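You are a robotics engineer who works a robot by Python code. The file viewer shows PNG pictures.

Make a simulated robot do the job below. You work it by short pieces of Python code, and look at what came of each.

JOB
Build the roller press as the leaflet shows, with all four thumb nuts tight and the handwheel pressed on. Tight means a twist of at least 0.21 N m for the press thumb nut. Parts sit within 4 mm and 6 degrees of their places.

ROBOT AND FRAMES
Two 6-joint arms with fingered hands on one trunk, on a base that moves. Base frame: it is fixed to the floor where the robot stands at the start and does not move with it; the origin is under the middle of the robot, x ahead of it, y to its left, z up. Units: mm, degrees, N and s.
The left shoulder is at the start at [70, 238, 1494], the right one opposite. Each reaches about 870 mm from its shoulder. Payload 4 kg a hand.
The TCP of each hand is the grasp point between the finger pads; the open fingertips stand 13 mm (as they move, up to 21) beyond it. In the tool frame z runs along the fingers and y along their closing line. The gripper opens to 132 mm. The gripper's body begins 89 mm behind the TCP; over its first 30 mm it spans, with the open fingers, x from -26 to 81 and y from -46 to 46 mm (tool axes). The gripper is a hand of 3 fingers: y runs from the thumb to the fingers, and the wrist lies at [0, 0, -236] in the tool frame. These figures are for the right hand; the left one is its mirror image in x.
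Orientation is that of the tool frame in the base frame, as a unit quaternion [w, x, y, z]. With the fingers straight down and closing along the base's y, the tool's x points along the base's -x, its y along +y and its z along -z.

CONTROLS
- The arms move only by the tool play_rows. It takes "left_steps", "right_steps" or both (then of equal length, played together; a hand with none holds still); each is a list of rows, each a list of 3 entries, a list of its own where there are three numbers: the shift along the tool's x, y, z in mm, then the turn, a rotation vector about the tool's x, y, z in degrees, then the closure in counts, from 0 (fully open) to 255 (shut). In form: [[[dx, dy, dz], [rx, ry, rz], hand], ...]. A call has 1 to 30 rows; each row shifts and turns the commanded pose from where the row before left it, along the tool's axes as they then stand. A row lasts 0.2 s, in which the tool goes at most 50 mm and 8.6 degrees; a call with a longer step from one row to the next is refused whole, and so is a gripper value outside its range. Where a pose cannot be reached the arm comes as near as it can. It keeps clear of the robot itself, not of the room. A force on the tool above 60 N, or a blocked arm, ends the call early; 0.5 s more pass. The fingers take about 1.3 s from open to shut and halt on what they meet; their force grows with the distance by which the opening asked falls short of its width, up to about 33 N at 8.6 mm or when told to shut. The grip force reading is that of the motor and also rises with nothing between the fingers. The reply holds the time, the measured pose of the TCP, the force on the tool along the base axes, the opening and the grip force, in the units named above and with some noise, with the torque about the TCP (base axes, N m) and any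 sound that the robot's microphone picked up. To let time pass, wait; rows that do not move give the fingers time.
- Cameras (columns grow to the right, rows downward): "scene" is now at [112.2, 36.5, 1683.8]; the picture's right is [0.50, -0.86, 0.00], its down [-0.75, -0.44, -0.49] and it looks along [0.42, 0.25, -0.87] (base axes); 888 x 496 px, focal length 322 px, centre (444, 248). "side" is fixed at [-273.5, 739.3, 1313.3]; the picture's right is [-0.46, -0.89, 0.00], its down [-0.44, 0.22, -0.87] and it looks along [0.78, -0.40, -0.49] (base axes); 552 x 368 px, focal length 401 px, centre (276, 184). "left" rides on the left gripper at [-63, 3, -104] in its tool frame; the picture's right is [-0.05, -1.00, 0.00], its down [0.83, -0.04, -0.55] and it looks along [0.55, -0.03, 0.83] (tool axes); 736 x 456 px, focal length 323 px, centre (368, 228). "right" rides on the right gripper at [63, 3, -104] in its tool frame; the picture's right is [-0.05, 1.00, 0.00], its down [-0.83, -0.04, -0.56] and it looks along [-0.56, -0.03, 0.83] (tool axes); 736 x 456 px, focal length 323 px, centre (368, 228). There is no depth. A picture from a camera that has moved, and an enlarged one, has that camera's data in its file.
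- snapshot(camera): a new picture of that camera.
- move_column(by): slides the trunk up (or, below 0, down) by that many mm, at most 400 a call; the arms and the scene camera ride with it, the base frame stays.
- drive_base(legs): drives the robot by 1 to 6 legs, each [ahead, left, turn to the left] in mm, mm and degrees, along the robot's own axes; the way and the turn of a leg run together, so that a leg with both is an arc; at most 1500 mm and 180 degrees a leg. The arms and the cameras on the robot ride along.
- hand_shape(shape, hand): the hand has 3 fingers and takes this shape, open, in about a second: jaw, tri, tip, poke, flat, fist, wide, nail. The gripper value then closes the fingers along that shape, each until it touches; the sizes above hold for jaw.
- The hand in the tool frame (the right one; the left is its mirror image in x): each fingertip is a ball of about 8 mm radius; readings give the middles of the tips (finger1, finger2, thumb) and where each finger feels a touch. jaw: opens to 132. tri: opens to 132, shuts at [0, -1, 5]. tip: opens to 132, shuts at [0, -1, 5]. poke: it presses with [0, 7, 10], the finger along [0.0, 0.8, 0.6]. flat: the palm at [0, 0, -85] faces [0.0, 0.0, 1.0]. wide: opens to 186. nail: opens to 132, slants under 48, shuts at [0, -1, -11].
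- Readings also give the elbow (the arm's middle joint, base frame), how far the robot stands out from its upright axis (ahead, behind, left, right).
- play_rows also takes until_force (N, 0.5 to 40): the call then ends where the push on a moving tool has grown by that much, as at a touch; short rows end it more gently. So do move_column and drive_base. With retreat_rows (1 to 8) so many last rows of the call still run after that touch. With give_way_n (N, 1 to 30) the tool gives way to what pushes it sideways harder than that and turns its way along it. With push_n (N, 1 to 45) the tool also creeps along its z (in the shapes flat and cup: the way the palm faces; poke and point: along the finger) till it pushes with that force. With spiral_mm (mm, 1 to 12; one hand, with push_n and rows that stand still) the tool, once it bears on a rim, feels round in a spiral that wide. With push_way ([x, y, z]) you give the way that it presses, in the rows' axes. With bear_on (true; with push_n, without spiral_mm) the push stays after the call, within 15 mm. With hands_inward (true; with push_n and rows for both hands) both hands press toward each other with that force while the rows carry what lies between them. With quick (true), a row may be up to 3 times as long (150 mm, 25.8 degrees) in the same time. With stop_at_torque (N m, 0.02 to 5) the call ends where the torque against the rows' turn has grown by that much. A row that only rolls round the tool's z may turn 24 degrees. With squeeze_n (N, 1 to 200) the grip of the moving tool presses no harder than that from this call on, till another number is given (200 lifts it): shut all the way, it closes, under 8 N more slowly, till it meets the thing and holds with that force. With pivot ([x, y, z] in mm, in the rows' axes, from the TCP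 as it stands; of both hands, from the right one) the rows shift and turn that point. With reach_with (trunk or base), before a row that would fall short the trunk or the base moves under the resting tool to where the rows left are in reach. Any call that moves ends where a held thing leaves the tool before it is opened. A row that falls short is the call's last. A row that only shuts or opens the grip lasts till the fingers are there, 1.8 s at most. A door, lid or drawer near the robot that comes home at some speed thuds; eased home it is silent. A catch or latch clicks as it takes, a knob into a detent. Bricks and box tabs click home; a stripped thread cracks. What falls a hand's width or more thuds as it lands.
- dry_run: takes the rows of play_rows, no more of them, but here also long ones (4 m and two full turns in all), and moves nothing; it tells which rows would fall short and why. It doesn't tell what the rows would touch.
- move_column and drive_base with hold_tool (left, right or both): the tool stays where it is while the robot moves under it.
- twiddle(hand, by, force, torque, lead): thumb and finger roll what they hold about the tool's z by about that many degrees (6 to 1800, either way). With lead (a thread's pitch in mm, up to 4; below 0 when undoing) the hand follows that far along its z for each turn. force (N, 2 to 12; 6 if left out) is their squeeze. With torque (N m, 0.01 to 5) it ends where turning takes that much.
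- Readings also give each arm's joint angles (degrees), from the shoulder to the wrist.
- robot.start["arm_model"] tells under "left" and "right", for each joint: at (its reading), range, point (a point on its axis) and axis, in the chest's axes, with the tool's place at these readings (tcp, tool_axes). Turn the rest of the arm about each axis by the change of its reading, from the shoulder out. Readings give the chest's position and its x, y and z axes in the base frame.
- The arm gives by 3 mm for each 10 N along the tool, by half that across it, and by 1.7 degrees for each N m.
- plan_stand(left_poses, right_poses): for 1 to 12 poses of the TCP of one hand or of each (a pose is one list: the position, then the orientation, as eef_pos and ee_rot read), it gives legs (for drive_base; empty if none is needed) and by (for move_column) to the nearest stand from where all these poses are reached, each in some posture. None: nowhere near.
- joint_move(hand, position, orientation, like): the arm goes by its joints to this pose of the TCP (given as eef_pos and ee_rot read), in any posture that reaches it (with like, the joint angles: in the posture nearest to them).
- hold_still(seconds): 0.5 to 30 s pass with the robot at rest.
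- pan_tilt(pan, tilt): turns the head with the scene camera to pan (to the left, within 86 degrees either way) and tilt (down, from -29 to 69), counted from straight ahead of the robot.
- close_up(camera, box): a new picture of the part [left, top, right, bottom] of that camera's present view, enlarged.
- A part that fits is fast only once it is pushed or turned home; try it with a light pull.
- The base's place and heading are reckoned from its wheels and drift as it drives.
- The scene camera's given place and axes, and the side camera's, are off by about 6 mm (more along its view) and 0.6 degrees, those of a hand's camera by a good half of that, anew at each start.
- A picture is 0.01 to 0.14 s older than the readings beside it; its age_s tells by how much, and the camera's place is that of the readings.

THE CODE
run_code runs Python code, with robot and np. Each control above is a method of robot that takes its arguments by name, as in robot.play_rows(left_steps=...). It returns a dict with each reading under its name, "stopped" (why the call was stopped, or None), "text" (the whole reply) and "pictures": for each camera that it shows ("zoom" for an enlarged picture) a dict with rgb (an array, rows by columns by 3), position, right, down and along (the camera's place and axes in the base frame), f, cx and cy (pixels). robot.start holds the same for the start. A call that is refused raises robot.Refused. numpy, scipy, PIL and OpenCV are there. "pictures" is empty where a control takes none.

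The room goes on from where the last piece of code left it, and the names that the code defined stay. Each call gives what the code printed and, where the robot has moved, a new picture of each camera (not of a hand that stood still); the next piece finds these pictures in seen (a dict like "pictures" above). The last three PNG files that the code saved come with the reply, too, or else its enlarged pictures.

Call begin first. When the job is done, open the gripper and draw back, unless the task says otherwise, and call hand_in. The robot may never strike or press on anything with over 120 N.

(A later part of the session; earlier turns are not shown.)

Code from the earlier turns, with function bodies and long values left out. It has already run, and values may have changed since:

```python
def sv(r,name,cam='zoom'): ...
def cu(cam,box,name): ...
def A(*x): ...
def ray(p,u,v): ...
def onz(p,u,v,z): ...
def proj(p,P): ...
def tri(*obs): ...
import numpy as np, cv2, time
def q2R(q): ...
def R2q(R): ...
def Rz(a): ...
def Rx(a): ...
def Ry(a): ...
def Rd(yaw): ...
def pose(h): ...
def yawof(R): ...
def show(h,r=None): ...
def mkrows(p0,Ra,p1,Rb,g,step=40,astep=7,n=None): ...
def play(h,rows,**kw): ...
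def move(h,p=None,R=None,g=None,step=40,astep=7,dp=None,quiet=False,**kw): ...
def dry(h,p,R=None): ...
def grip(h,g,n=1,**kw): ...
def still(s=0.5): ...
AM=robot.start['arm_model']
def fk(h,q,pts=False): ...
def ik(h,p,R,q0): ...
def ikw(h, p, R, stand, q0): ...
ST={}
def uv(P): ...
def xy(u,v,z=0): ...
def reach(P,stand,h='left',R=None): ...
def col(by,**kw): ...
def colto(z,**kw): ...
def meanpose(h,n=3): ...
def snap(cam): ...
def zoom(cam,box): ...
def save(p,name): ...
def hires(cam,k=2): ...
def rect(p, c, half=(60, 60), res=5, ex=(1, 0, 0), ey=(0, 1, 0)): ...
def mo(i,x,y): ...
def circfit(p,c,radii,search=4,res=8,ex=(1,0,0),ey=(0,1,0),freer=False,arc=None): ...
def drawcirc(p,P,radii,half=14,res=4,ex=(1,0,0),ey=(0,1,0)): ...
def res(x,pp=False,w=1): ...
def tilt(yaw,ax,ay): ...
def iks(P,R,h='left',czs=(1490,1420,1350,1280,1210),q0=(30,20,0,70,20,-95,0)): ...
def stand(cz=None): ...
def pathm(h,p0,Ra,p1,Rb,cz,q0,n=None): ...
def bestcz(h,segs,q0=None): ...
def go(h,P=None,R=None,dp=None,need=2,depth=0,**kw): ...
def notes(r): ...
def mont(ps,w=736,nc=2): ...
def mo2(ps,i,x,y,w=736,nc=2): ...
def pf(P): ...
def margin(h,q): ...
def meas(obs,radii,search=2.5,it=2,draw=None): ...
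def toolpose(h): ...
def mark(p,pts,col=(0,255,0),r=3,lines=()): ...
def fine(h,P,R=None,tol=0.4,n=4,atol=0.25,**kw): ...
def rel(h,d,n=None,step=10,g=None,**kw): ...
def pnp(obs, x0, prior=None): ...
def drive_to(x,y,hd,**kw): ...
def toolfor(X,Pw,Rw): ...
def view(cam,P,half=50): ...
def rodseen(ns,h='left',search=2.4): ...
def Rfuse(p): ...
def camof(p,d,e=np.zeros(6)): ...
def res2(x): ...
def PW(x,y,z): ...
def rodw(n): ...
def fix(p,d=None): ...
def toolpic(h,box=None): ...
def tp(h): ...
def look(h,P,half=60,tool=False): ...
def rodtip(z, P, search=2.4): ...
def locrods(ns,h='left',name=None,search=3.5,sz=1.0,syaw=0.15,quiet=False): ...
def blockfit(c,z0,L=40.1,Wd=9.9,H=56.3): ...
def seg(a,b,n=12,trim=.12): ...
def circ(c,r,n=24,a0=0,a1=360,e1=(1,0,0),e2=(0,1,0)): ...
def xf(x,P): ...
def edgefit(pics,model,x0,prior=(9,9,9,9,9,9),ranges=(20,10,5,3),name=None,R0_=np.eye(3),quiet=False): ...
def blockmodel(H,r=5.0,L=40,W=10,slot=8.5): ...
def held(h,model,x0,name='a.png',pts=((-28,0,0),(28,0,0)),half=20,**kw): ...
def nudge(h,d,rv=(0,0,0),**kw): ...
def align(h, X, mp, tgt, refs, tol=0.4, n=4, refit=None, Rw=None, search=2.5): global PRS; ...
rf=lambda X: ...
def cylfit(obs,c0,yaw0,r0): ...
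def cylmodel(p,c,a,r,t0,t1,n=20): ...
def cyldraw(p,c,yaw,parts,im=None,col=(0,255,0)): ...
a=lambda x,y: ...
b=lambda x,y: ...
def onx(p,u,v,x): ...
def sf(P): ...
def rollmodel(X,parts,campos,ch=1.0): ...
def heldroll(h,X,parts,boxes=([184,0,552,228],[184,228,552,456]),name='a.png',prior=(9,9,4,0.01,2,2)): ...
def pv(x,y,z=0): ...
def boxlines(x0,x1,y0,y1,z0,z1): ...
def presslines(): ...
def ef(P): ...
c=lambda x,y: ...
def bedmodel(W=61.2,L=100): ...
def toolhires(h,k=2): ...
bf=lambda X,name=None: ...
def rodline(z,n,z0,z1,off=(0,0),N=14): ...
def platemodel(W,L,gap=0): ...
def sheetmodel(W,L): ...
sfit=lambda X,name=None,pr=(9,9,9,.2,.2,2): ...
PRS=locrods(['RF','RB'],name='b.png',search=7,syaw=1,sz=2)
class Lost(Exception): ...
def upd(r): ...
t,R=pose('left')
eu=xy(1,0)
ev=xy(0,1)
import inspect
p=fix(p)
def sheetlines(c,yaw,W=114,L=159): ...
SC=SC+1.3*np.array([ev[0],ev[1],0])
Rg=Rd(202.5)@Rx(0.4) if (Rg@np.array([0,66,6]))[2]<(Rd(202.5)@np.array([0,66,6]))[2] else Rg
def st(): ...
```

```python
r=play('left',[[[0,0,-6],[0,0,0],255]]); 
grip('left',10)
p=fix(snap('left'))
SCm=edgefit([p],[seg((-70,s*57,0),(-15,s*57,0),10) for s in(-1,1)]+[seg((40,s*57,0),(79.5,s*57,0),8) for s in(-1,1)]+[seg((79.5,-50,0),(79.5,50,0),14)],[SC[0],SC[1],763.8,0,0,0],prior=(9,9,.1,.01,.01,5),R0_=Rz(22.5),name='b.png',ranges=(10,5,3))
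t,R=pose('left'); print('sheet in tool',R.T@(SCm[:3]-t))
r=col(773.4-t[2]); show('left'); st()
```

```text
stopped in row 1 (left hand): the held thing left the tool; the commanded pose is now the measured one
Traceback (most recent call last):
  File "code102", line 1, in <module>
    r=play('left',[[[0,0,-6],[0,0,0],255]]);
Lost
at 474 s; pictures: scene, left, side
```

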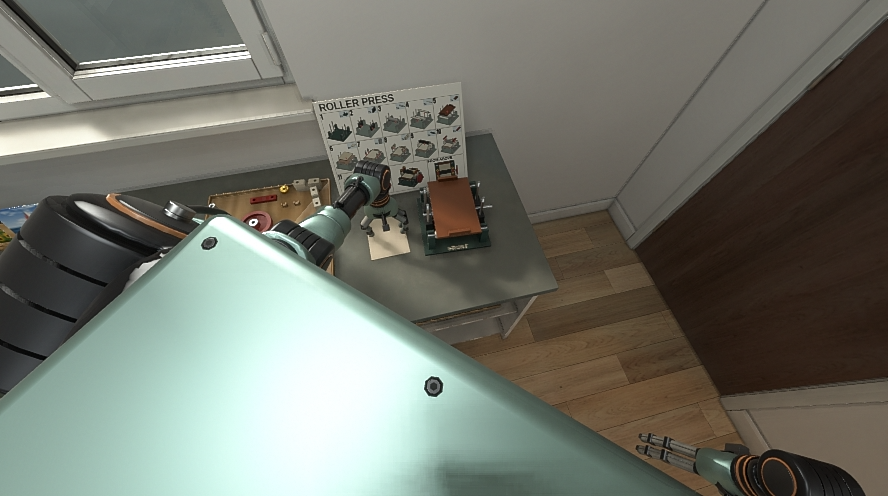

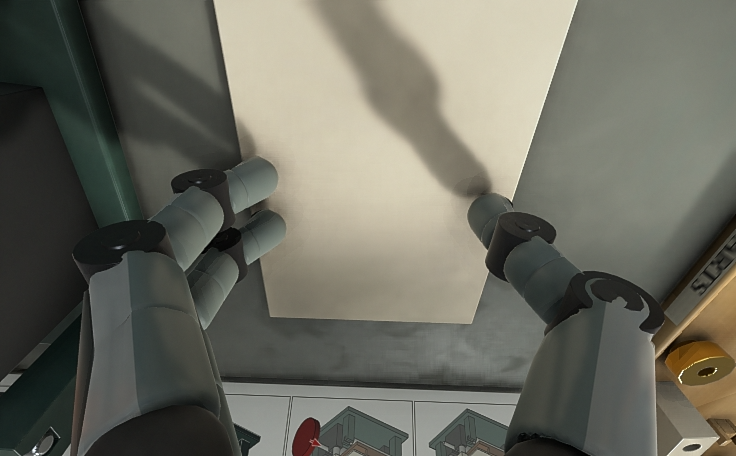

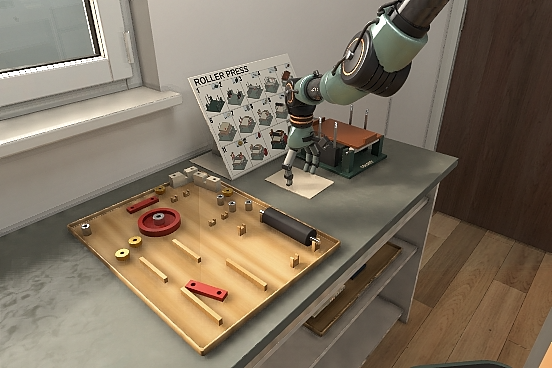

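```python
grip('left',10)
p=fix(snap('left'))
SM=[seg((-70,s*57,0),(-15,s*57,0),10) for s in(-1,1)]+[seg((45,s*57,0),(79.5,s*57,0),8) for s in(-1,1)]+[seg((79.5,-50,0),(79.5,50,0),14)]
SCm=edgefit([p],SM,[SC[0],SC[1],763.8,0,0,0],prior=(9,9,.1,.01,.01,5),R0_=Rz(22.5),name='b.png',ranges=(14,7,3))
t,R=pose('left'); print('sheet in tool',R.T@(SCm[:3]-t))
d=SCm[:3]-t; d[2]=0
nudge('left',d); show('left')
t,R=pose('left');r=col(773.4-t[2]); show('left'); st()
```

```text
left t 477.6 p [570.4 230.  780.7] yaw -157.9 z [-0.   -0.01 -1.  ] F [0.4, 0.7, -0.4] T [0.01, 0.01, 0.02] w 126.8 gf 0.1 stop None
fit [568.72 234.88 762.68   0.    -0.     0.02] med res 0.49 49
sheet in tool [ 0.34 -5.25 17.99]
left t 478.3 p [568.  235.9 782. ] yaw -157.9 z [-0.   -0.01 -1.  ] F [0.1, -0.1, -0.7] T [0.03, 0.05, -0.05] w 127.0 gf 0.1 stop None
left t 479.1 p [568.8 235.6 772.1] yaw -157.9 z [-0.   -0.01 -1.  ] F [-0.3, 0.3, 1.2] T [0.05, 0.03, 0.01] w 126.6 gf 0.0 stop None
  t 479.1 w 126.6 gf 0.0 z 772.1 F [-0.3, 0.3, 1.2] tips [[-11.8, 70.5, 4.4], [11.6, 72.1, 4.4], [-0.2, -73.9, 3.9]] touch [None, None, [0.0, -73.4, 11.7]]
at 479 s; pictures: scene, right, left, side, b.png
```

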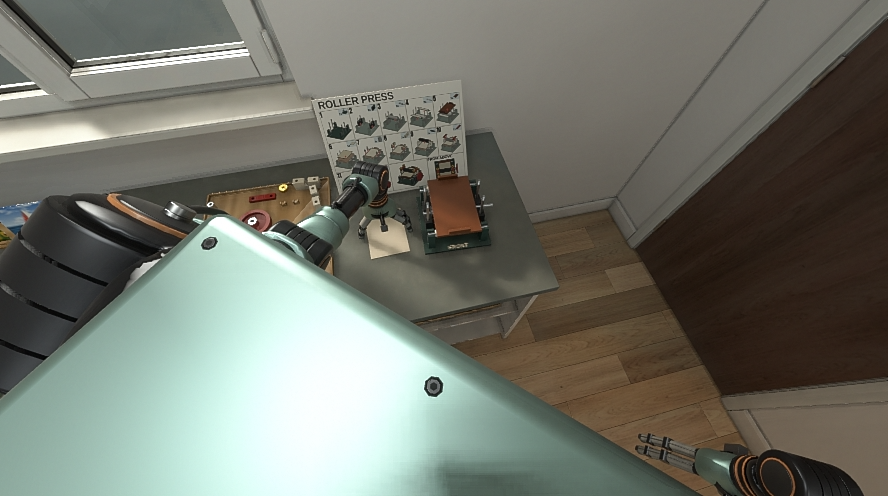

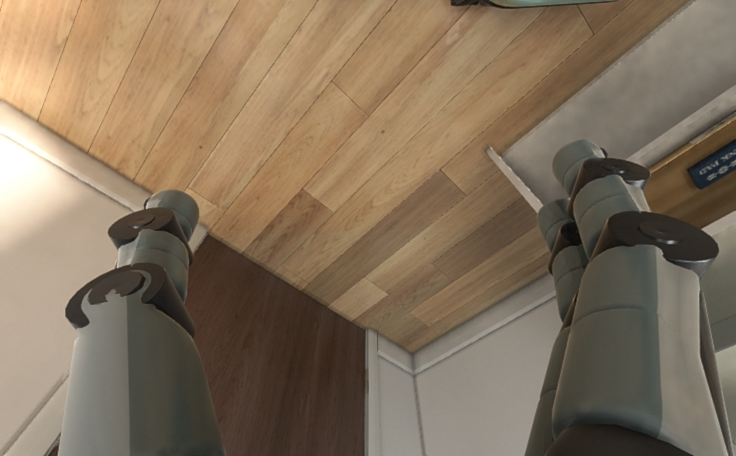

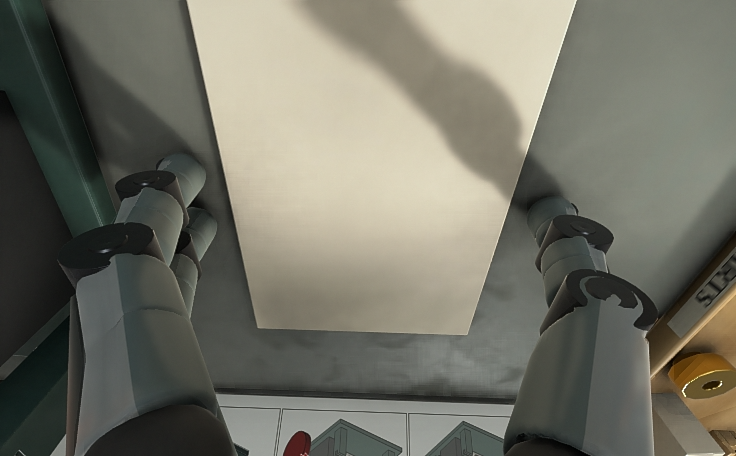

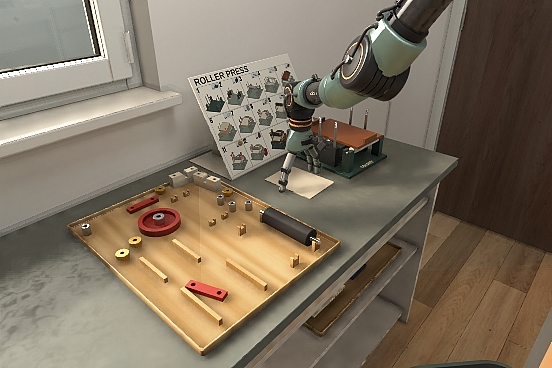

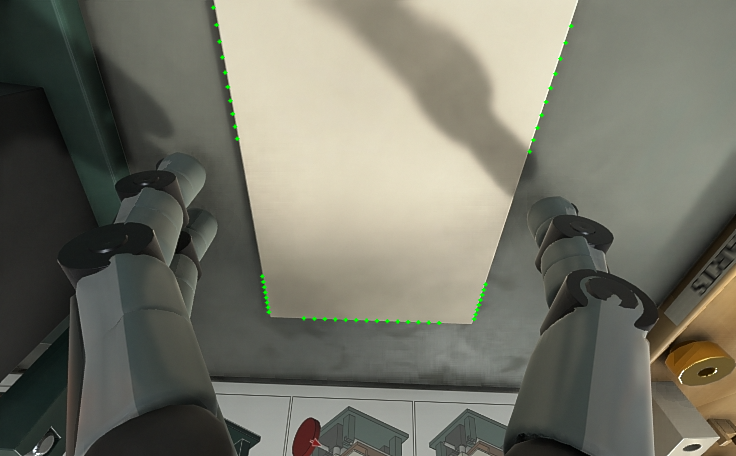

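```python
r=play('left',[[[0,0,0],[0,0,0],60]]*3,squeeze_n=4); notes(r); st()
still(0.5); st()
still(0.5); st()
```

```text
t 480.2 w 111.7 gf 4.6 z 772.8 F [-1.4, 0.9, 3.1] tips [[-12.7, 62.3, 5.9], [12.0, 63.0, 5.8], [0.2, -64.3, 4.6]] touch [[-10.9, 63.9, 14.3], [10.6, 56.6, 10.5], [1.0, -59.1, 8.8]]
  t 480.7 w 110.8 gf 4.2 z 772.9 F [-0.4, 0.5, 2.8] tips [[-11.5, 62.0, 6.0], [12.5, 61.1, 5.7], [-0.1, -64.1, 3.9]] touch [[-10.4, 64.1, 12.5], [10.5, 56.4, 10.2], [0.4, -59.1, 10.0]]
  t 481.2 w 110.8 gf 3.8 z 772.9 F [-0.1, 0.6, 3.2] tips [[-11.5, 62.0, 6.0], [12.5, 61.1, 5.7], [-0.1, -64.1, 3.9]] touch [[-11.3, 64.4, 13.3], [11.7, 55.4, 10.6], [0.0, -59.1, 8.3]]
at 481 s; pictures: scene, left, side
```

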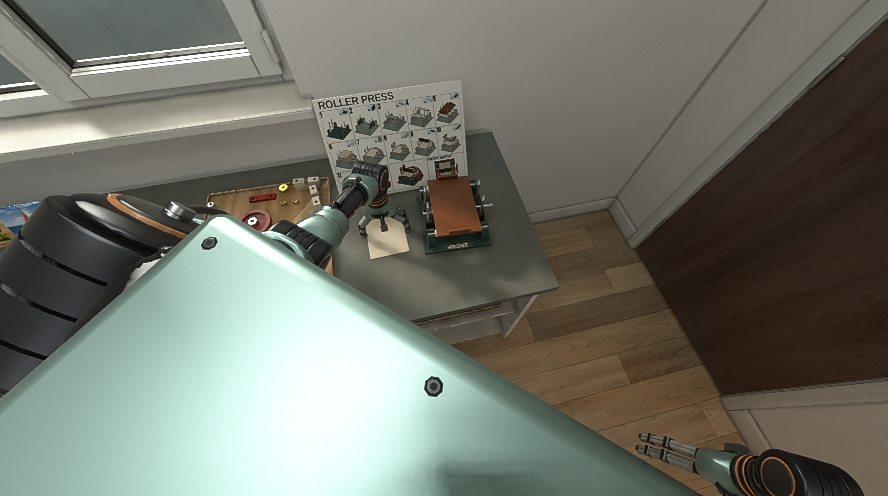

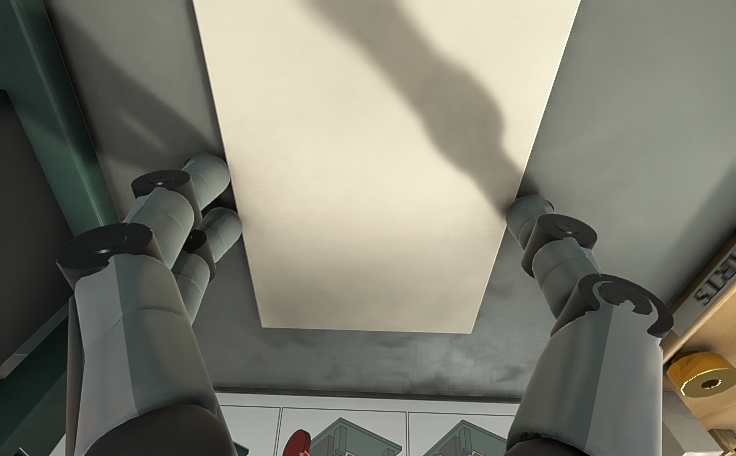

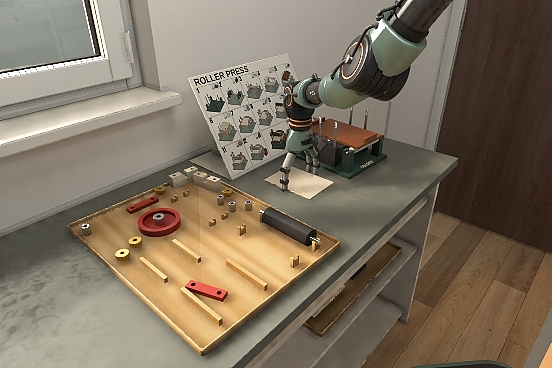

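```python
eu3=A(eu[0],eu[1],0); ev3=A(ev[0],ev[1],0)
def sheetfit(x0,yaw0,name='b.png',ranges=(20,10,5,3),h='left',model=None):
    p=fix(snap(h))
    x=edgefit([p],SM if model is None else model,[x0[0],x0[1],762.8,0,0,0],prior=(20,20,.05,.01,.01,15),R0_=Rz(yaw0),name=name,ranges=ranges)
    return x[:3],yaw0+x[5]
try:
    nudge('left',[0,0,0.6]); st()
    r=move('left',dp=17*ev3,step=4); st()
    t,R=pose('left'); r=move('left',t,Rz(-20)@R,astep=2.5); st()
except Lost: print('lost'); st()
t,R=pose('left'); print(uv(t), yawof(R))
print(sheetfit(t,yawof(R)+180))
```

```text
t 481.6 w 110.8 gf 3.9 z 773.0 F [-0.7, 1.7, 1.7] tips [[-11.5, 62.0, 6.0], [12.5, 61.1, 5.7], [-0.1, -64.1, 3.9]] touch [[-10.9, 60.8, 11.3], [11.1, 56.0, 10.1], [-0.2, -59.1, 9.8]]
left t 483.0 p [564.4 251.2 774. ] yaw -157.9 z [-0.   -0.01 -1.  ] F [1.0, -1.4, 2.9] T [0.07, 0.03, 0.03] w 111.1 gf 3.8 stop None
  t 483.0 w 111.1 gf 3.8 z 774.0 F [1.0, -1.4, 2.9] tips [[-11.9, 63.5, 5.8], [12.1, 61.7, 6.5], [-0.1, -62.8, 4.9]] touch [[-12.0, 57.4, 9.4], [10.9, 56.4, 10.0], [0.1, -59.0, 9.9]]
left t 484.9 p [562.7 252.5 774.3] yaw -177.4 z [-0. -0. -1.] F [0.4, 0.3, 2.4] T [-0.04, -0.03, 0.14] w 110.8 gf 4.5 stop None
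  t 484.9 w 110.8 gf 4.5 z 774.3 F [0.4, 0.3, 2.4] tips [[-11.9, 63.5, 5.8], [12.2, 61.6, 5.8], [-0.1, -62.8, 4.9]] touch [[-12.6, 56.8, 10.7], [10.4, 56.6, 9.7], [0.5, -57.6, 9.8]]
[615.98  30.85 774.3 ] -177.36507966207844
fit [562.41 253.61 762.75  -0.    -0.     1.98] med res 0.99 50
(array([562.41, 253.61, 762.75]), np.float64(4.6154800472514985))
at 485 s; pictures: scene, left, side, b.png
```

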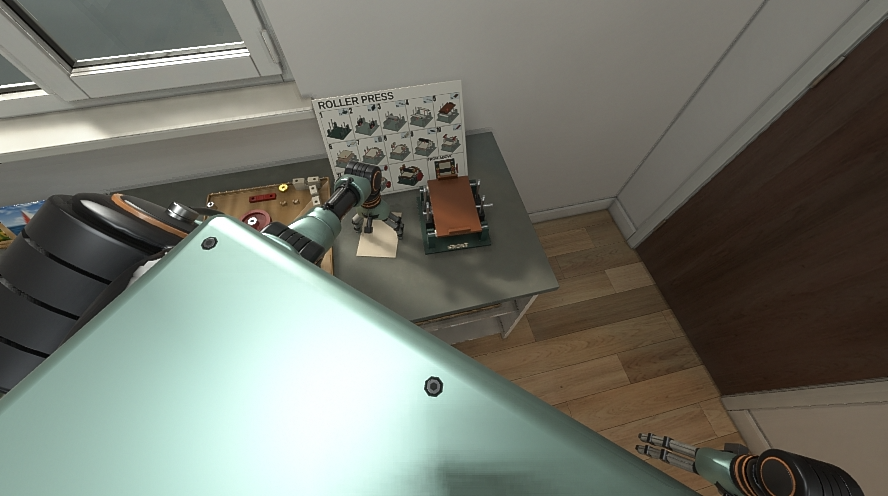

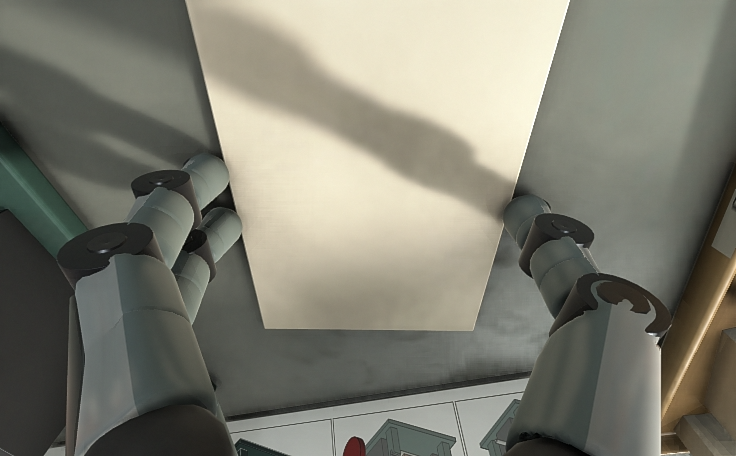

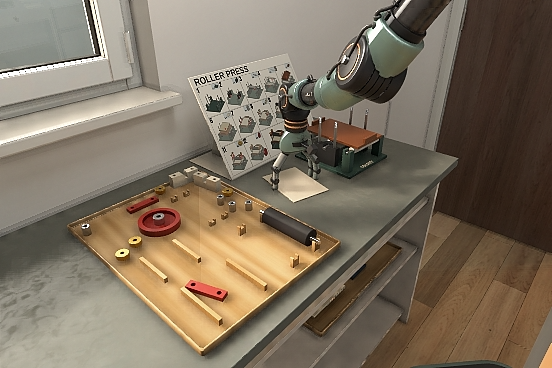

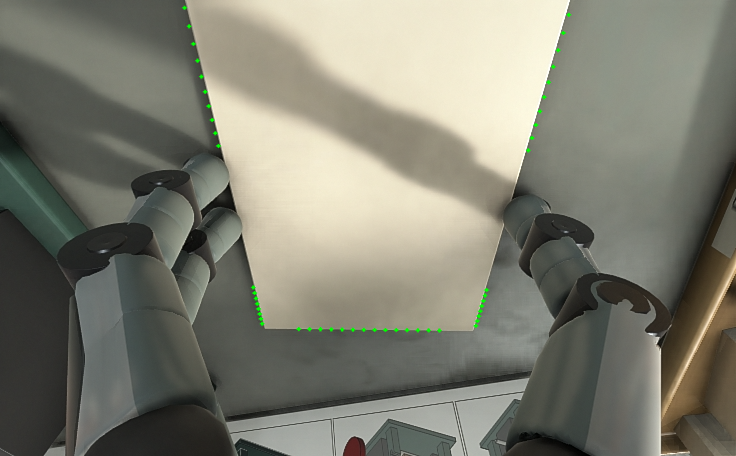

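```python
try:
    t,R=pose('left'); r=move('left',[t[0],t[1],773.3],Rd(146),astep=3); st()
    t,R=pose('left'); r=move('left',[t[0],t[1],773.3],Rd(110),astep=3); st()
except Lost: print('lost'); st()
t,R=pose('left'); print(uv(t), yawof(R))
print(sheetfit(t,yawof(R)+180))
print(ST['left_joint angles'])
```

```text
left t 487.7 p [563.8 250.8 773.7] yaw 146.2 z [ 0. -0. -1.] F [0.1, 0.4, 5.8] T [0.01, -0.03, 0.25] w 110.8 gf 4.0 stop None
  t 487.7 w 110.8 gf 4.0 z 773.7 F [0.1, 0.4, 5.8] tips [[-11.9, 63.5, 5.8], [12.2, 61.6, 5.8], [-0.1, -62.8, 4.9]] touch [[-12.2, 57.7, 9.3], [10.8, 56.0, 10.0], [-0.1, -58.2, 10.4]]
left t 490.6 p [563.4 251.2 773.5] yaw 110.0 z [ 0. -0. -1.] F [0.2, -0.4, 7.3] T [0.02, -0.01, 0.36] w 110.8 gf 3.4 stop None
  t 490.6 w 110.8 gf 3.4 z 773.5 F [0.2, -0.4, 7.3] tips [[-11.9, 63.5, 5.8], [12.2, 61.6, 5.8], [-0.1, -62.8, 4.9]] touch [[-12.4, 62.2, 11.7], [10.9, 56.1, 9.9], [0.0, -58.0, 10.6]]
[616.16  29.39 773.5 ] 109.9502925308402
fit [564.89 249.21 762.8   -0.    -0.     4.21] med res 0.04 50
(array([564.89, 249.21, 762.8 ]), np.float64(294.1565784939332))
[16.6, 23.5, 0.0, 51.3, 24.1, -70.8, -153.5]
at 491 s; pictures: scene, left, side, b.png
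```

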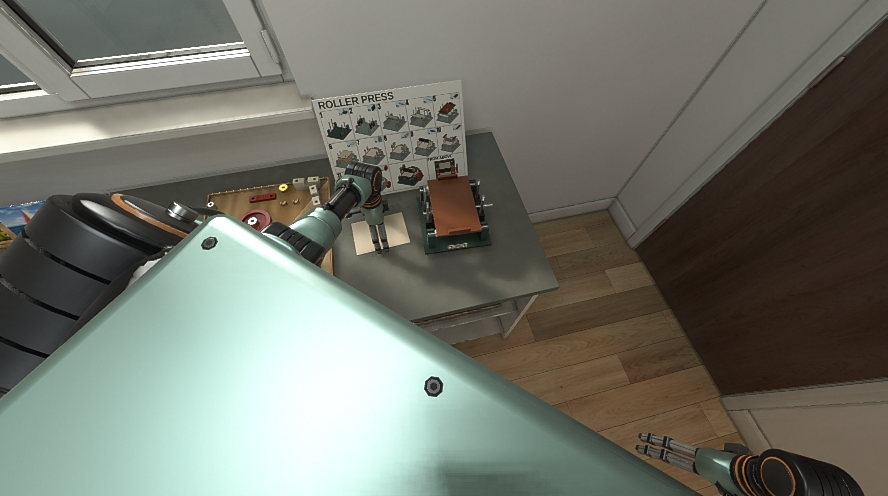

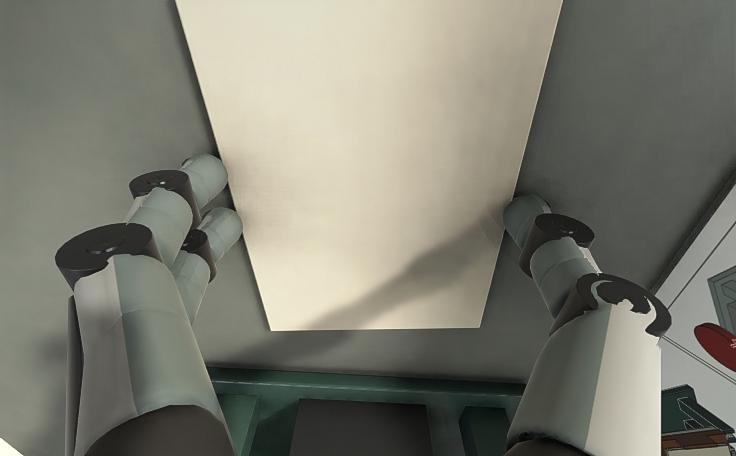

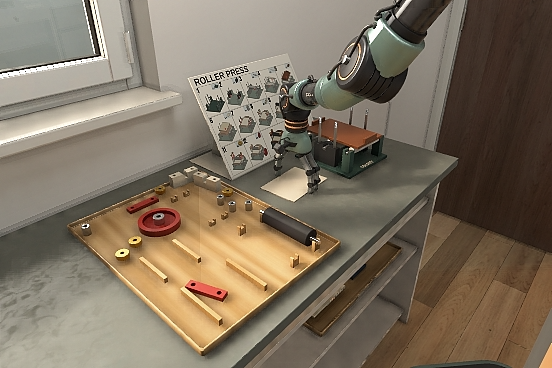

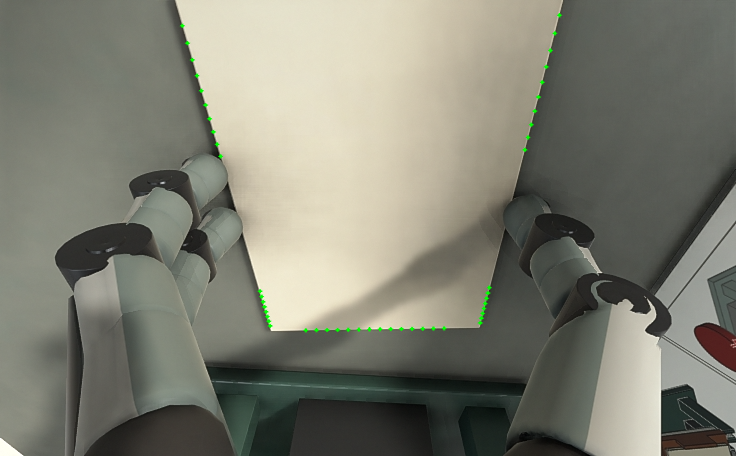

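```python
t,R=pose('left')
for u_ in (520,430,360):
    print(u_,pathm('left',t,R,xy(u_,25,773.8),Rd(109),None,ST['left_joint angles']))
try:
    r=move('left',xy(520,25,774.0),Rd(109),step=8); st()
    r=move('left',xy(440,25,774.0),Rd(109),step=8); st()
except Lost: print('lost'); st()
t,R=pose('left'); print(uv(t), yawof(R))
c,yw=sheetfit(t,yawof(R)+180); print(uv(c),yw)
p=fix(hires('left',2)); save(mark(p,[],lines=[[xy(331,v,759.2) for v in np.linspace(-100,120,8)]]),'a.png')
```

```text
520 (np.float64(17.981380190271665), array([  -0.87,   20.47,    0.  ,   76.15,   21.18,  -76.28, -143.98]))
430 (np.float64(17.981380190271665), array([ -13.8 ,   14.77,    0.  ,   91.67,   14.75,  -77.91, -138.6 ]))
360 (np.float64(16.605394365521086), array([ -22.67,    7.61,    0.  ,  100.08,    7.27,  -77.42, -137.67]))
left t 493.6 p [476.2 214.5 773.3] yaw 108.6 z [ 0.  0. -1.] F [2.7, 1.6, 6.3] T [-0.05, 0.04, 0.02] w 108.6 gf 3.9 stop None
  t 493.6 w 108.6 gf 3.9 z 773.3 F [2.7, 1.6, 6.3] tips [[-12.6, 60.9, 5.7], [12.0, 59.4, 6.2], [-0.2, -64.3, 5.1]] touch [[-11.4, 60.0, 11.9], [11.1, 59.7, 13.5], [0.0, -60.1, 10.8]]
left t 496.3 p [397.3 184.4 773.8] yaw 108.6 z [ 0.  0. -1.] F [1.4, 0.7, 3.1] T [0.03, -0.12, -0.02] w 107.5 gf 3.7 stop None
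  t 496.3 w 107.5 gf 3.7 z 773.8 F [1.4, 0.7, 3.1] tips [[-12.6, 60.9, 5.7], [12.0, 59.4, 6.2], [-0.2, -64.3, 5.1]] touch [[-11.7, 55.0, 10.1], [10.9, 56.2, 10.4], [-0.7, -61.1, 11.3]]
[437.14  27.48 773.8 ] 108.55182038668457
fit [400.91 185.42 762.75  -0.    -0.     3.22] med res 0.98 50
[440.88  27.13 762.75] 291.77275392577207
at 496 s; pictures: scene, left, side, b.png, a.png
```

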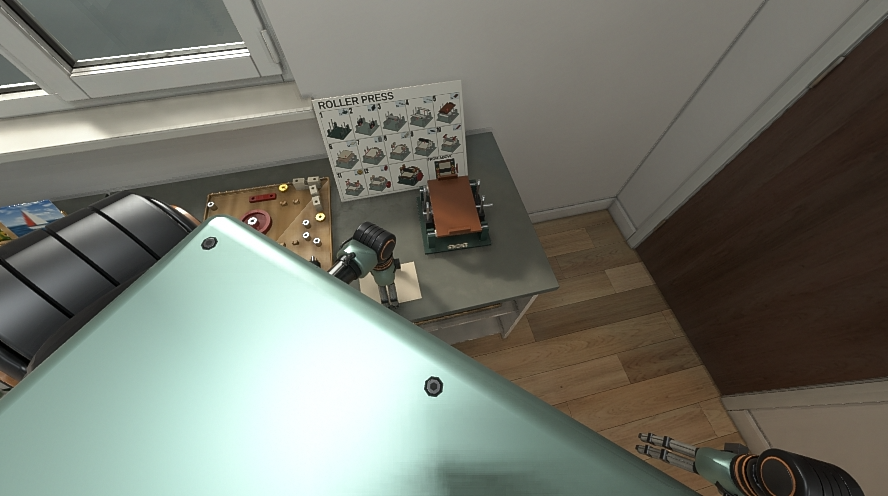

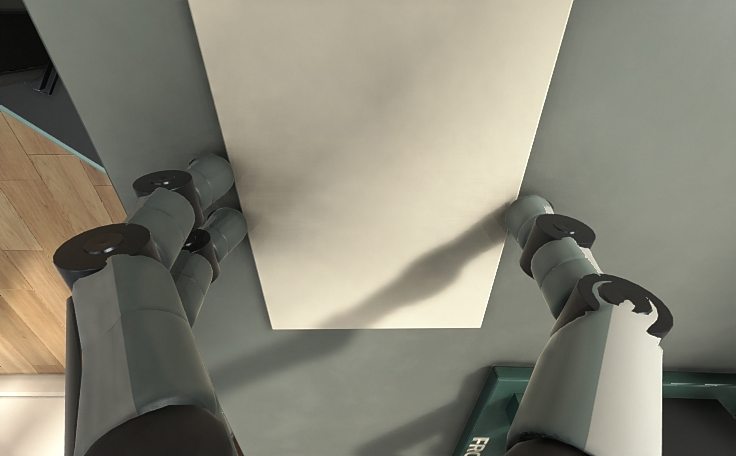

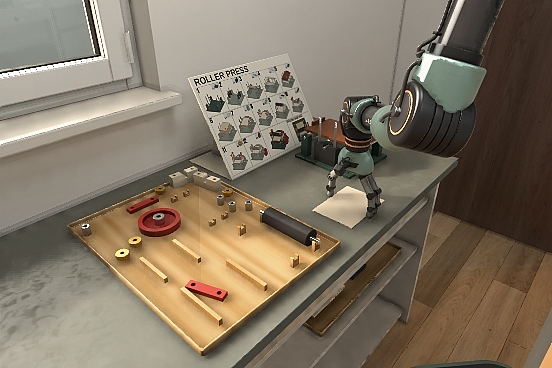

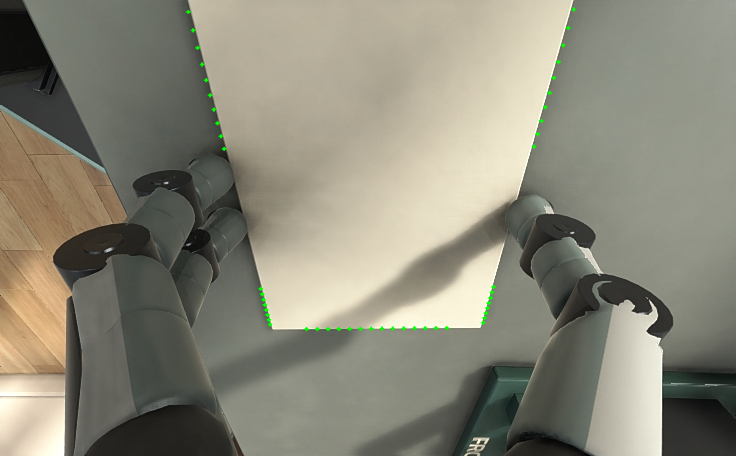

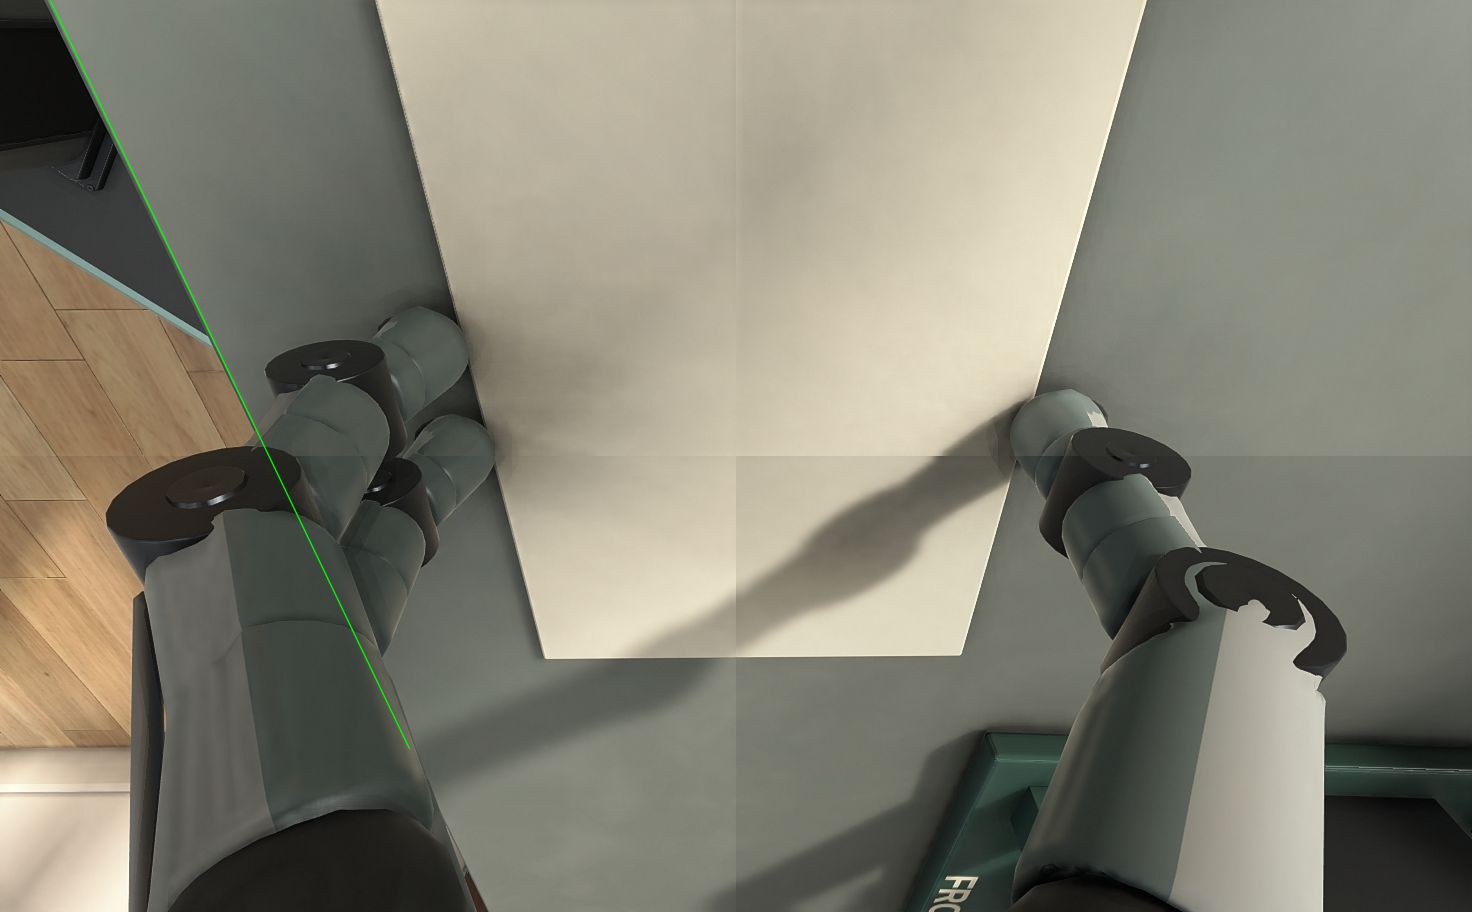

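```python
grip('left',10)
t,R=pose('left'); move('left',[c[0],c[1],773.2],Rd(111.3))
r=play('left',[[[0,0,0],[0,0,0],60]]*3,squeeze_n=3); notes(r); st()
try:
    r=move('left',xy(385,25,773.8),Rd(111.3),step=7); st()
    t,R=pose('left'); c,yw=sheetfit(t,yawof(R)+180); print(uv(t),uv(c),yw)
    if abs(uv(c)[0]-385)<8 and ST['left_width']>104:
        r=move('left',dp=(358-uv(c)[0])*eu3,step=5); st()
except Lost: print('lost'); st()
grip('left',0)
t,R=pose('left'); c,yw=sheetfit(t,yawof(R)+180); print(uv(t),uv(c),yw)
```

```text
left t 498.1 p [397.1 183.9 773.2] yaw 108.6 z [ 0. -0. -1.] F [-1.1, 1.2, 0.9] T [0.01, 0.02, 0.0] w 127.9 gf 0.0 stop None
left t 498.6 p [402.5 183.9 772.7] yaw 111.4 z [ 0.  0. -1.] F [-0.8, 0.9, 1.7] T [0.03, 0.0, -0.07] w 127.5 gf 0.1 stop None
  t 499.6 w 111.3 gf 2.5 z 773.7 F [0.2, 0.1, 3.1] tips [[-12.2, 62.5, 6.0], [11.8, 63.1, 6.7], [0.1, -63.4, 4.3]] touch [[-10.7, 62.3, 11.6], [12.3, 65.0, 12.2], [0.4, -57.9, 8.6]]
left t 501.6 p [352.2 162.7 773.8] yaw 111.2 z [ 0.01  0.   -1.  ] F [0.8, 0.5, 2.5] T [0.01, -0.07, 0.0] w 107.0 gf 3.7 stop None
  t 501.6 w 107.0 gf 3.7 z 773.8 F [0.8, 0.5, 2.5] tips [[-12.2, 60.8, 4.8], [11.9, 60.1, 6.1], [0.2, -63.7, 4.2]] touch [[-11.9, 54.9, 8.6], [11.9, 54.9, 9.4], [-0.4, -59.0, 8.8]]
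fit [352.92 164.95 762.73  -0.     0.     0.54] med res 1.38 49
[387.24  23.65 773.8 ] [388.73  25.48 762.73] 291.7297258436899
left t 503.5 p [324.  150.3 774.2] yaw 111.4 z [ 0.01  0.   -1.  ] F [1.3, 1.3, 1.5] T [0.03, -0.05, 0.05] w 107.9 gf 2.9 stop None
  t 503.5 w 107.9 gf 2.9 z 774.2 F [1.3, 1.3, 1.5] tips [[-12.1, 60.3, 5.6], [11.9, 60.1, 6.1], [0.2, -63.7, 4.2]] touch [[-12.7, 54.4, 8.9], [11.9, 54.4, 9.9], [-0.2, -60.3, 10.0]]
left t 505.0 p [322.5 150.6 772.6] yaw 111.3 z [-0.  0. -1.] F [0.4, 1.1, 0.3] T [-0.04, -0.01, 0.0] w 131.5 gf 0.0 stop None
fit [324.14 152.74 762.77  -0.     0.     0.34] med res 0.95 49
[355.18  23.16 772.6 ] [357.48  24.56 762.77] 291.6911107247731
at 505 s; pictures: scene, left, side, b.png
```

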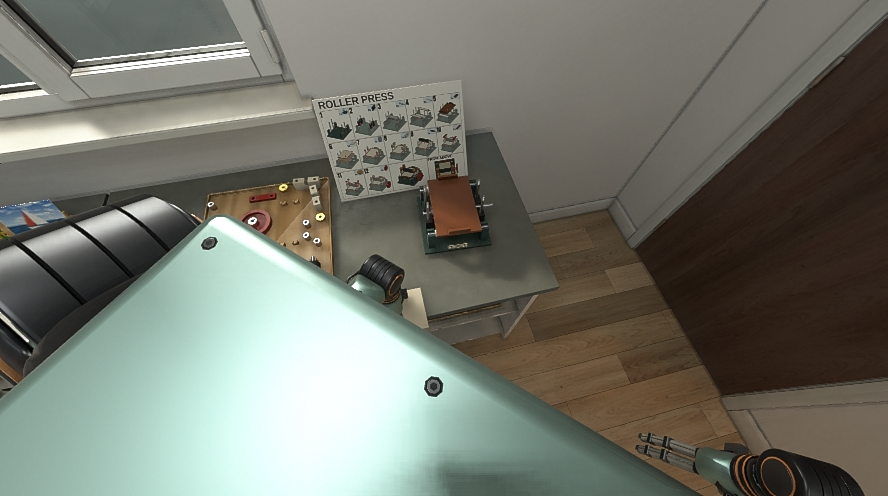

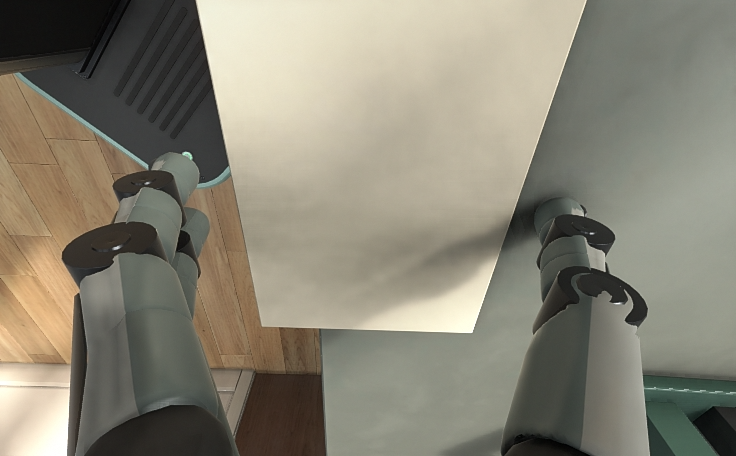

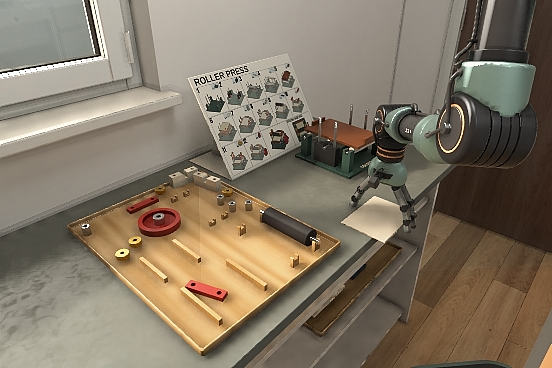

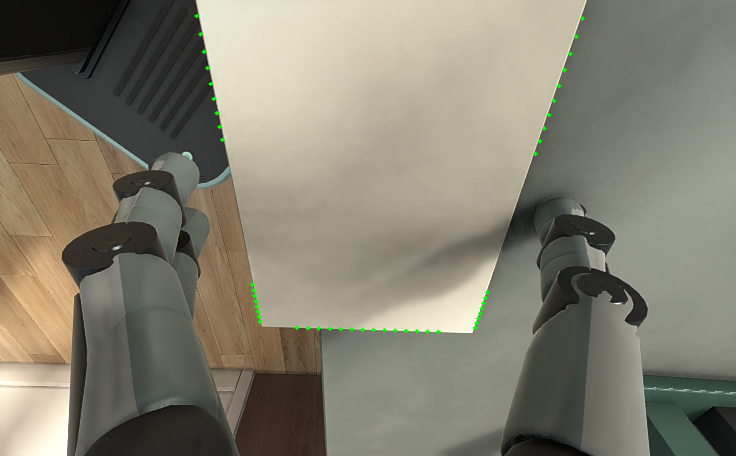

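```python
SHC=c.copy(); SHY=yw
r=move('left',dp=[0,0,130],step=25)
print(np.array(AM['left']['range']).tolist())
def Rh(yaw,pitch=0):
    # fingers point toward yaw, thumb below; pitch>0 points down
    z=Rz(yaw)@A(np.cos(np.radians(pitch)),0,-np.sin(np.radians(pitch))); x=Rz(yaw)@A(0,1,0); return np.c_[x,np.cross(z,x),z]
def links(h,q,S):
    p,R,P=fk(h,q,True); C=Rz(S[2]); return P@C.T+A(S[0],S[1],S[3])
Ppick=xy(308,24.5,761.2); Rpick=Rh(21.7)
Pplace=PW(-52,0,875); Rplace=Rh(PRS[3]-90,10)
print(np.linalg.det(Rpick))
seeds=[[0,20,0,90,20,-70,-100],[0,20,0,90,0,30,0],[0,20,0,90,0,-30,0],[0,20,0,90,90,-60,-90],[0,20,0,90,-90,-60,90],[0,20,0,90,-90,60,0],[0,20,0,90,90,60,0]]
for nm,P,R,stands in(('pick',Ppick,Rpick,[(u_,v_,hd,cz) for u_,v_,hd in((-300,-150,0),(-400,-150,0),(-300,0,-22),(-400,0,-22)) for cz in(1150,1300)]),('place',Pplace,Rplace,[(u_,v_,hd,cz) for u_,v_,hd in((0,0,-22),(0,-100,0),(0,100,-22)) for cz in(1200,1350)])):
  for u_,v_,hd,cz in stands:
    S=(*xy(u_,v_,0)[:2],hd,cz); sols=[]
    for s0 in seeds:
        q,e=ikw('left',P,R,S,s0)
        if e<1 and not any(np.abs(q-o).max()<3 for o in sols): sols.append(q)
    for q in sols: print(nm,(u_,v_,hd,cz),q.round(0),'m %.0f'%margin('left',q),'elbow',uv(links('left',q,S)[3]).round(0))
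```

```text
left t 506.7 p [321.2 151.5 902.1] yaw 111.3 z [-0.  0. -1.] F [0.5, -0.1, 0.0] T [-0.04, 0.02, -0.03] w 131.0 gf 0.0 stop None
[[-66.0, 170.0], [-23.0, 147.0], [0.0, 0.0], [2.0, 144.0], [-164.0, 164.0], [-115.0, 115.0], [-172.0, 172.0]]
1.0000000000000004
pick (-300, -150, 0, 1150) [-22.  12.   0. 101.  79.  26. -65.] m 21 elbow [-210.  139.  849.]
pick (-300, -150, 0, 1150) [ -22.   12.    0.  101. -101.  -26.  115.] m 21 elbow [-210.  140.  849.]
pick (-300, -150, 0, 1300) [ -7.   7.   0.  58.  35.  42. -20.] m 16 elbow [-148.   84.  981.]
pick (-300, -150, 0, 1300) [  -7.    7.    0.   58. -145.  -42.  160.] m 12 elbow [-148.   84.  981.]
pick (-400, -150, 0, 1150) [ -5.  15.   0.  86.  82.  22. -66.] m 24 elbow [-219.  121.  840.]
pick (-400, -150, 0, 1150) [ -5.  15.   0.  86. -98. -22. 115.] m 24 elbow [-219.  121.  840.]
pick (-400, -150, 0, 1300) [ 14.   9.   0.  30.  28.  45. -11.] m 12 elbow [-132.   53. 1002.]
pick (-400, -150, 0, 1300) [  14.    9.    0.   30. -152.  -45.  169.] m 3 elbow [-132.   53. 1002.]
pick (-300, 0, -22, 1150) [-27.   8.   0. 105.  86.  47. -74.] m 17 elbow [-144.  236.  853.]
pick (-300, 0, -22, 1150) [-27.   8.   0. 105. -94. -47. 106.] m 17 elbow [-144.  236.  853.]
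pick (-300, 0, -22, 1300) [-12.   4.   0.  63.  60.  54. -39.] m 13 elbow [-102.  169.  982.]
pick (-300, 0, -22, 1300) [ -12.    4.    0.   63. -120.  -54.  141.] m 13 elbow [-102.  169.  982.]
pick (-400, 0, -22, 1150) [-14.  18.   0.  93.  97.  46. -75.] m 27 elbow [-153.  229.  848.]
pick (-400, 0, -22, 1150) [-14.  18.   0.  93. -83. -46. 105.] m 27 elbow [-153.  229.  848.]
pick (-400, 0, -22, 1300) [  2.  11.   0.  46.  60.  51. -33.] m 20 elbow [-117.  139.  987.]
pick (-400, 0, -22, 1300) [   2.   11.    0.   46. -120.  -51.  147.] m 20 elbow [-117.  140.  987.]
place (0, 0, -22, 1200) [ -3.  44.   0.  85. 127. -53. -90.] m 36 elbow [378. 277. 971.]
place (0, 0, -22, 1200) [ -3.  44.   0.  85. -53.  53.  90.] m 36 elbow [378. 277. 971.]
place (0, 0, -22, 1350) [  10.   28.    0.   48.  121.  -69. -115.] m 30 elbow [ 373.  182. 1079.]
place (0, 0, -22, 1350) [ 10.  28.   0.  48. -59.  69.  65.] m 30 elbow [ 373.  182. 1079.]
place (0, -100, 0, 1200) [ 22.  22.   0.  68. 100. -80. -87.] m 31 elbow [320. 156. 935.]
place (0, -100, 0, 1200) [ 22.  22.   0.  68. -80.  80.  93.] m 31 elbow [320. 156. 935.]
place (0, 100, -22, 1200) [ 11.  28.   0.  81. 104. -56. -80.] m 37 elbow [375. 280. 929.]
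place (0, 100, -22, 1200) [ 11.  28.   0.  80. -76.  56. 100.] m 37 elbow [375. 280. 929.]
place (0, 100, -22, 1350) [  22.   19.    0.   40.  111.  -65. -114.] m 22 elbow [ 384.  206. 1080.]
place (0, 100, -22, 1350) [ 22.  19.   0.  40. -69.  65.  66.] m 22 elbow [ 384.  206. 1080.]
at 507 s; pictures: scene, left, side
```

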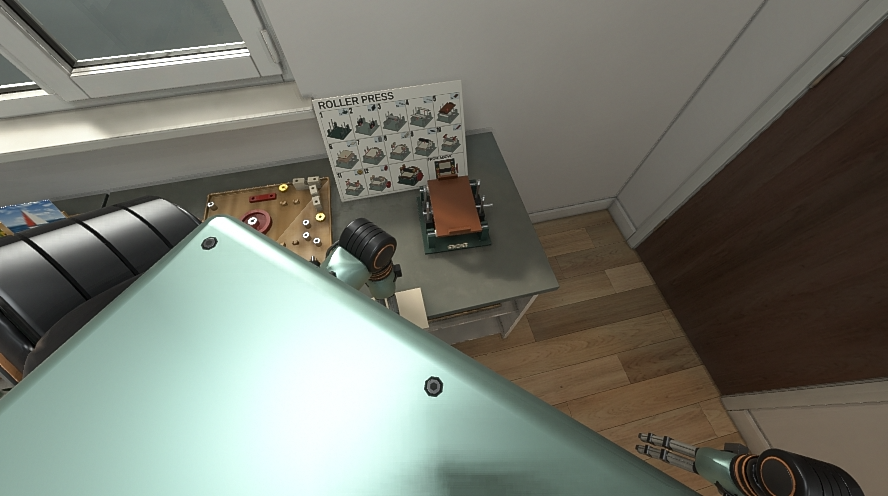

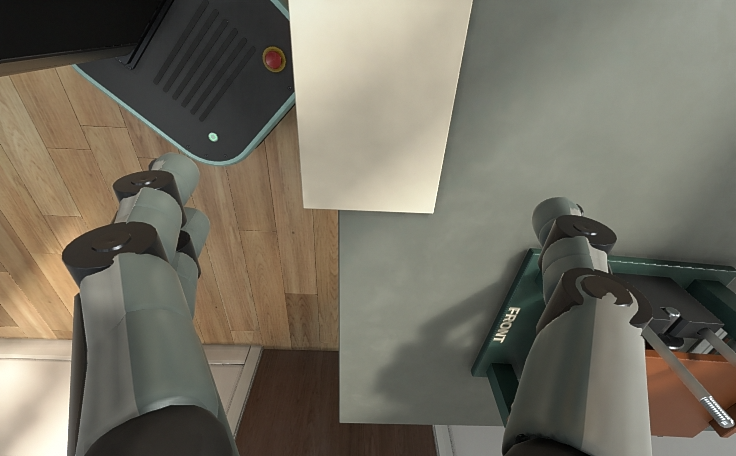

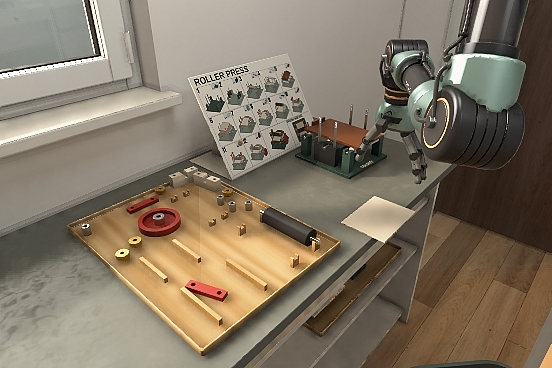

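```python
P=xy(-380,0,0); drive_to(P[0],P[1],-22)
print(ST['robot x, y, heading'],uv(A(*ST['robot x, y, heading'][:2],0)))
colto(1270)
show('left'); show('right')
Pp=xy(130,24.5,790)
q,e=ikw('left',Pp,Rpick,stand(),[0,15,0,70,70,50,-50]); print(q,e,margin('left',q))
def jmove(h,P,R,q=None):
    kw={} if q is None else dict(like=[float(x) for x in q])
    r=upd(robot.joint_move(hand=h,position=[float(x) for x in P],orientation=R2q(R),**kw)); notes(r); show(h); print(ST[h+'_joint angles']); return r
if e<1 and margin('left',q)>0: jmove('left',Pp,Rpick,q)
```

```text
base [-361.8, -148.3, -21.8] None
[-361.8, -148.3, -21.8] [-390.96   -6.75    0.  ]
left t 511.7 p [ -8.2  -1.4 761.1] yaw 111.9 z [-0.  0. -1.] F [-0.3, 0.6, 0.4] T [-0.02, -0.03, 0.02] w 131.0 gf 0.0 stop None
right t 511.7 p [-244.3 -626.3  725.5] yaw -21.6 z [ 0.  0. -1.] F [-0.4, 0.4, 0.1] T [0.0, 0.0, 0.0] w 132.1 gf 0.0 stop None
[-30.38  -3.15   0.    88.81  57.89  51.63 -48.23] 7.438256108723588e-13 5.85461967345119
left t 516.2 p [109.9  70.7 789.2] yaw -68.4 z [0.93 0.37 0.  ] F [0.8, 0.3, -0.2] T [0.01, -0.02, -0.01] w 131.0 gf 0.1 stop None
[-30.7, -3.2, 0.0, 89.1, 57.6, 51.6, -48.3]
at 516 s; pictures: scene, right, left, side
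```

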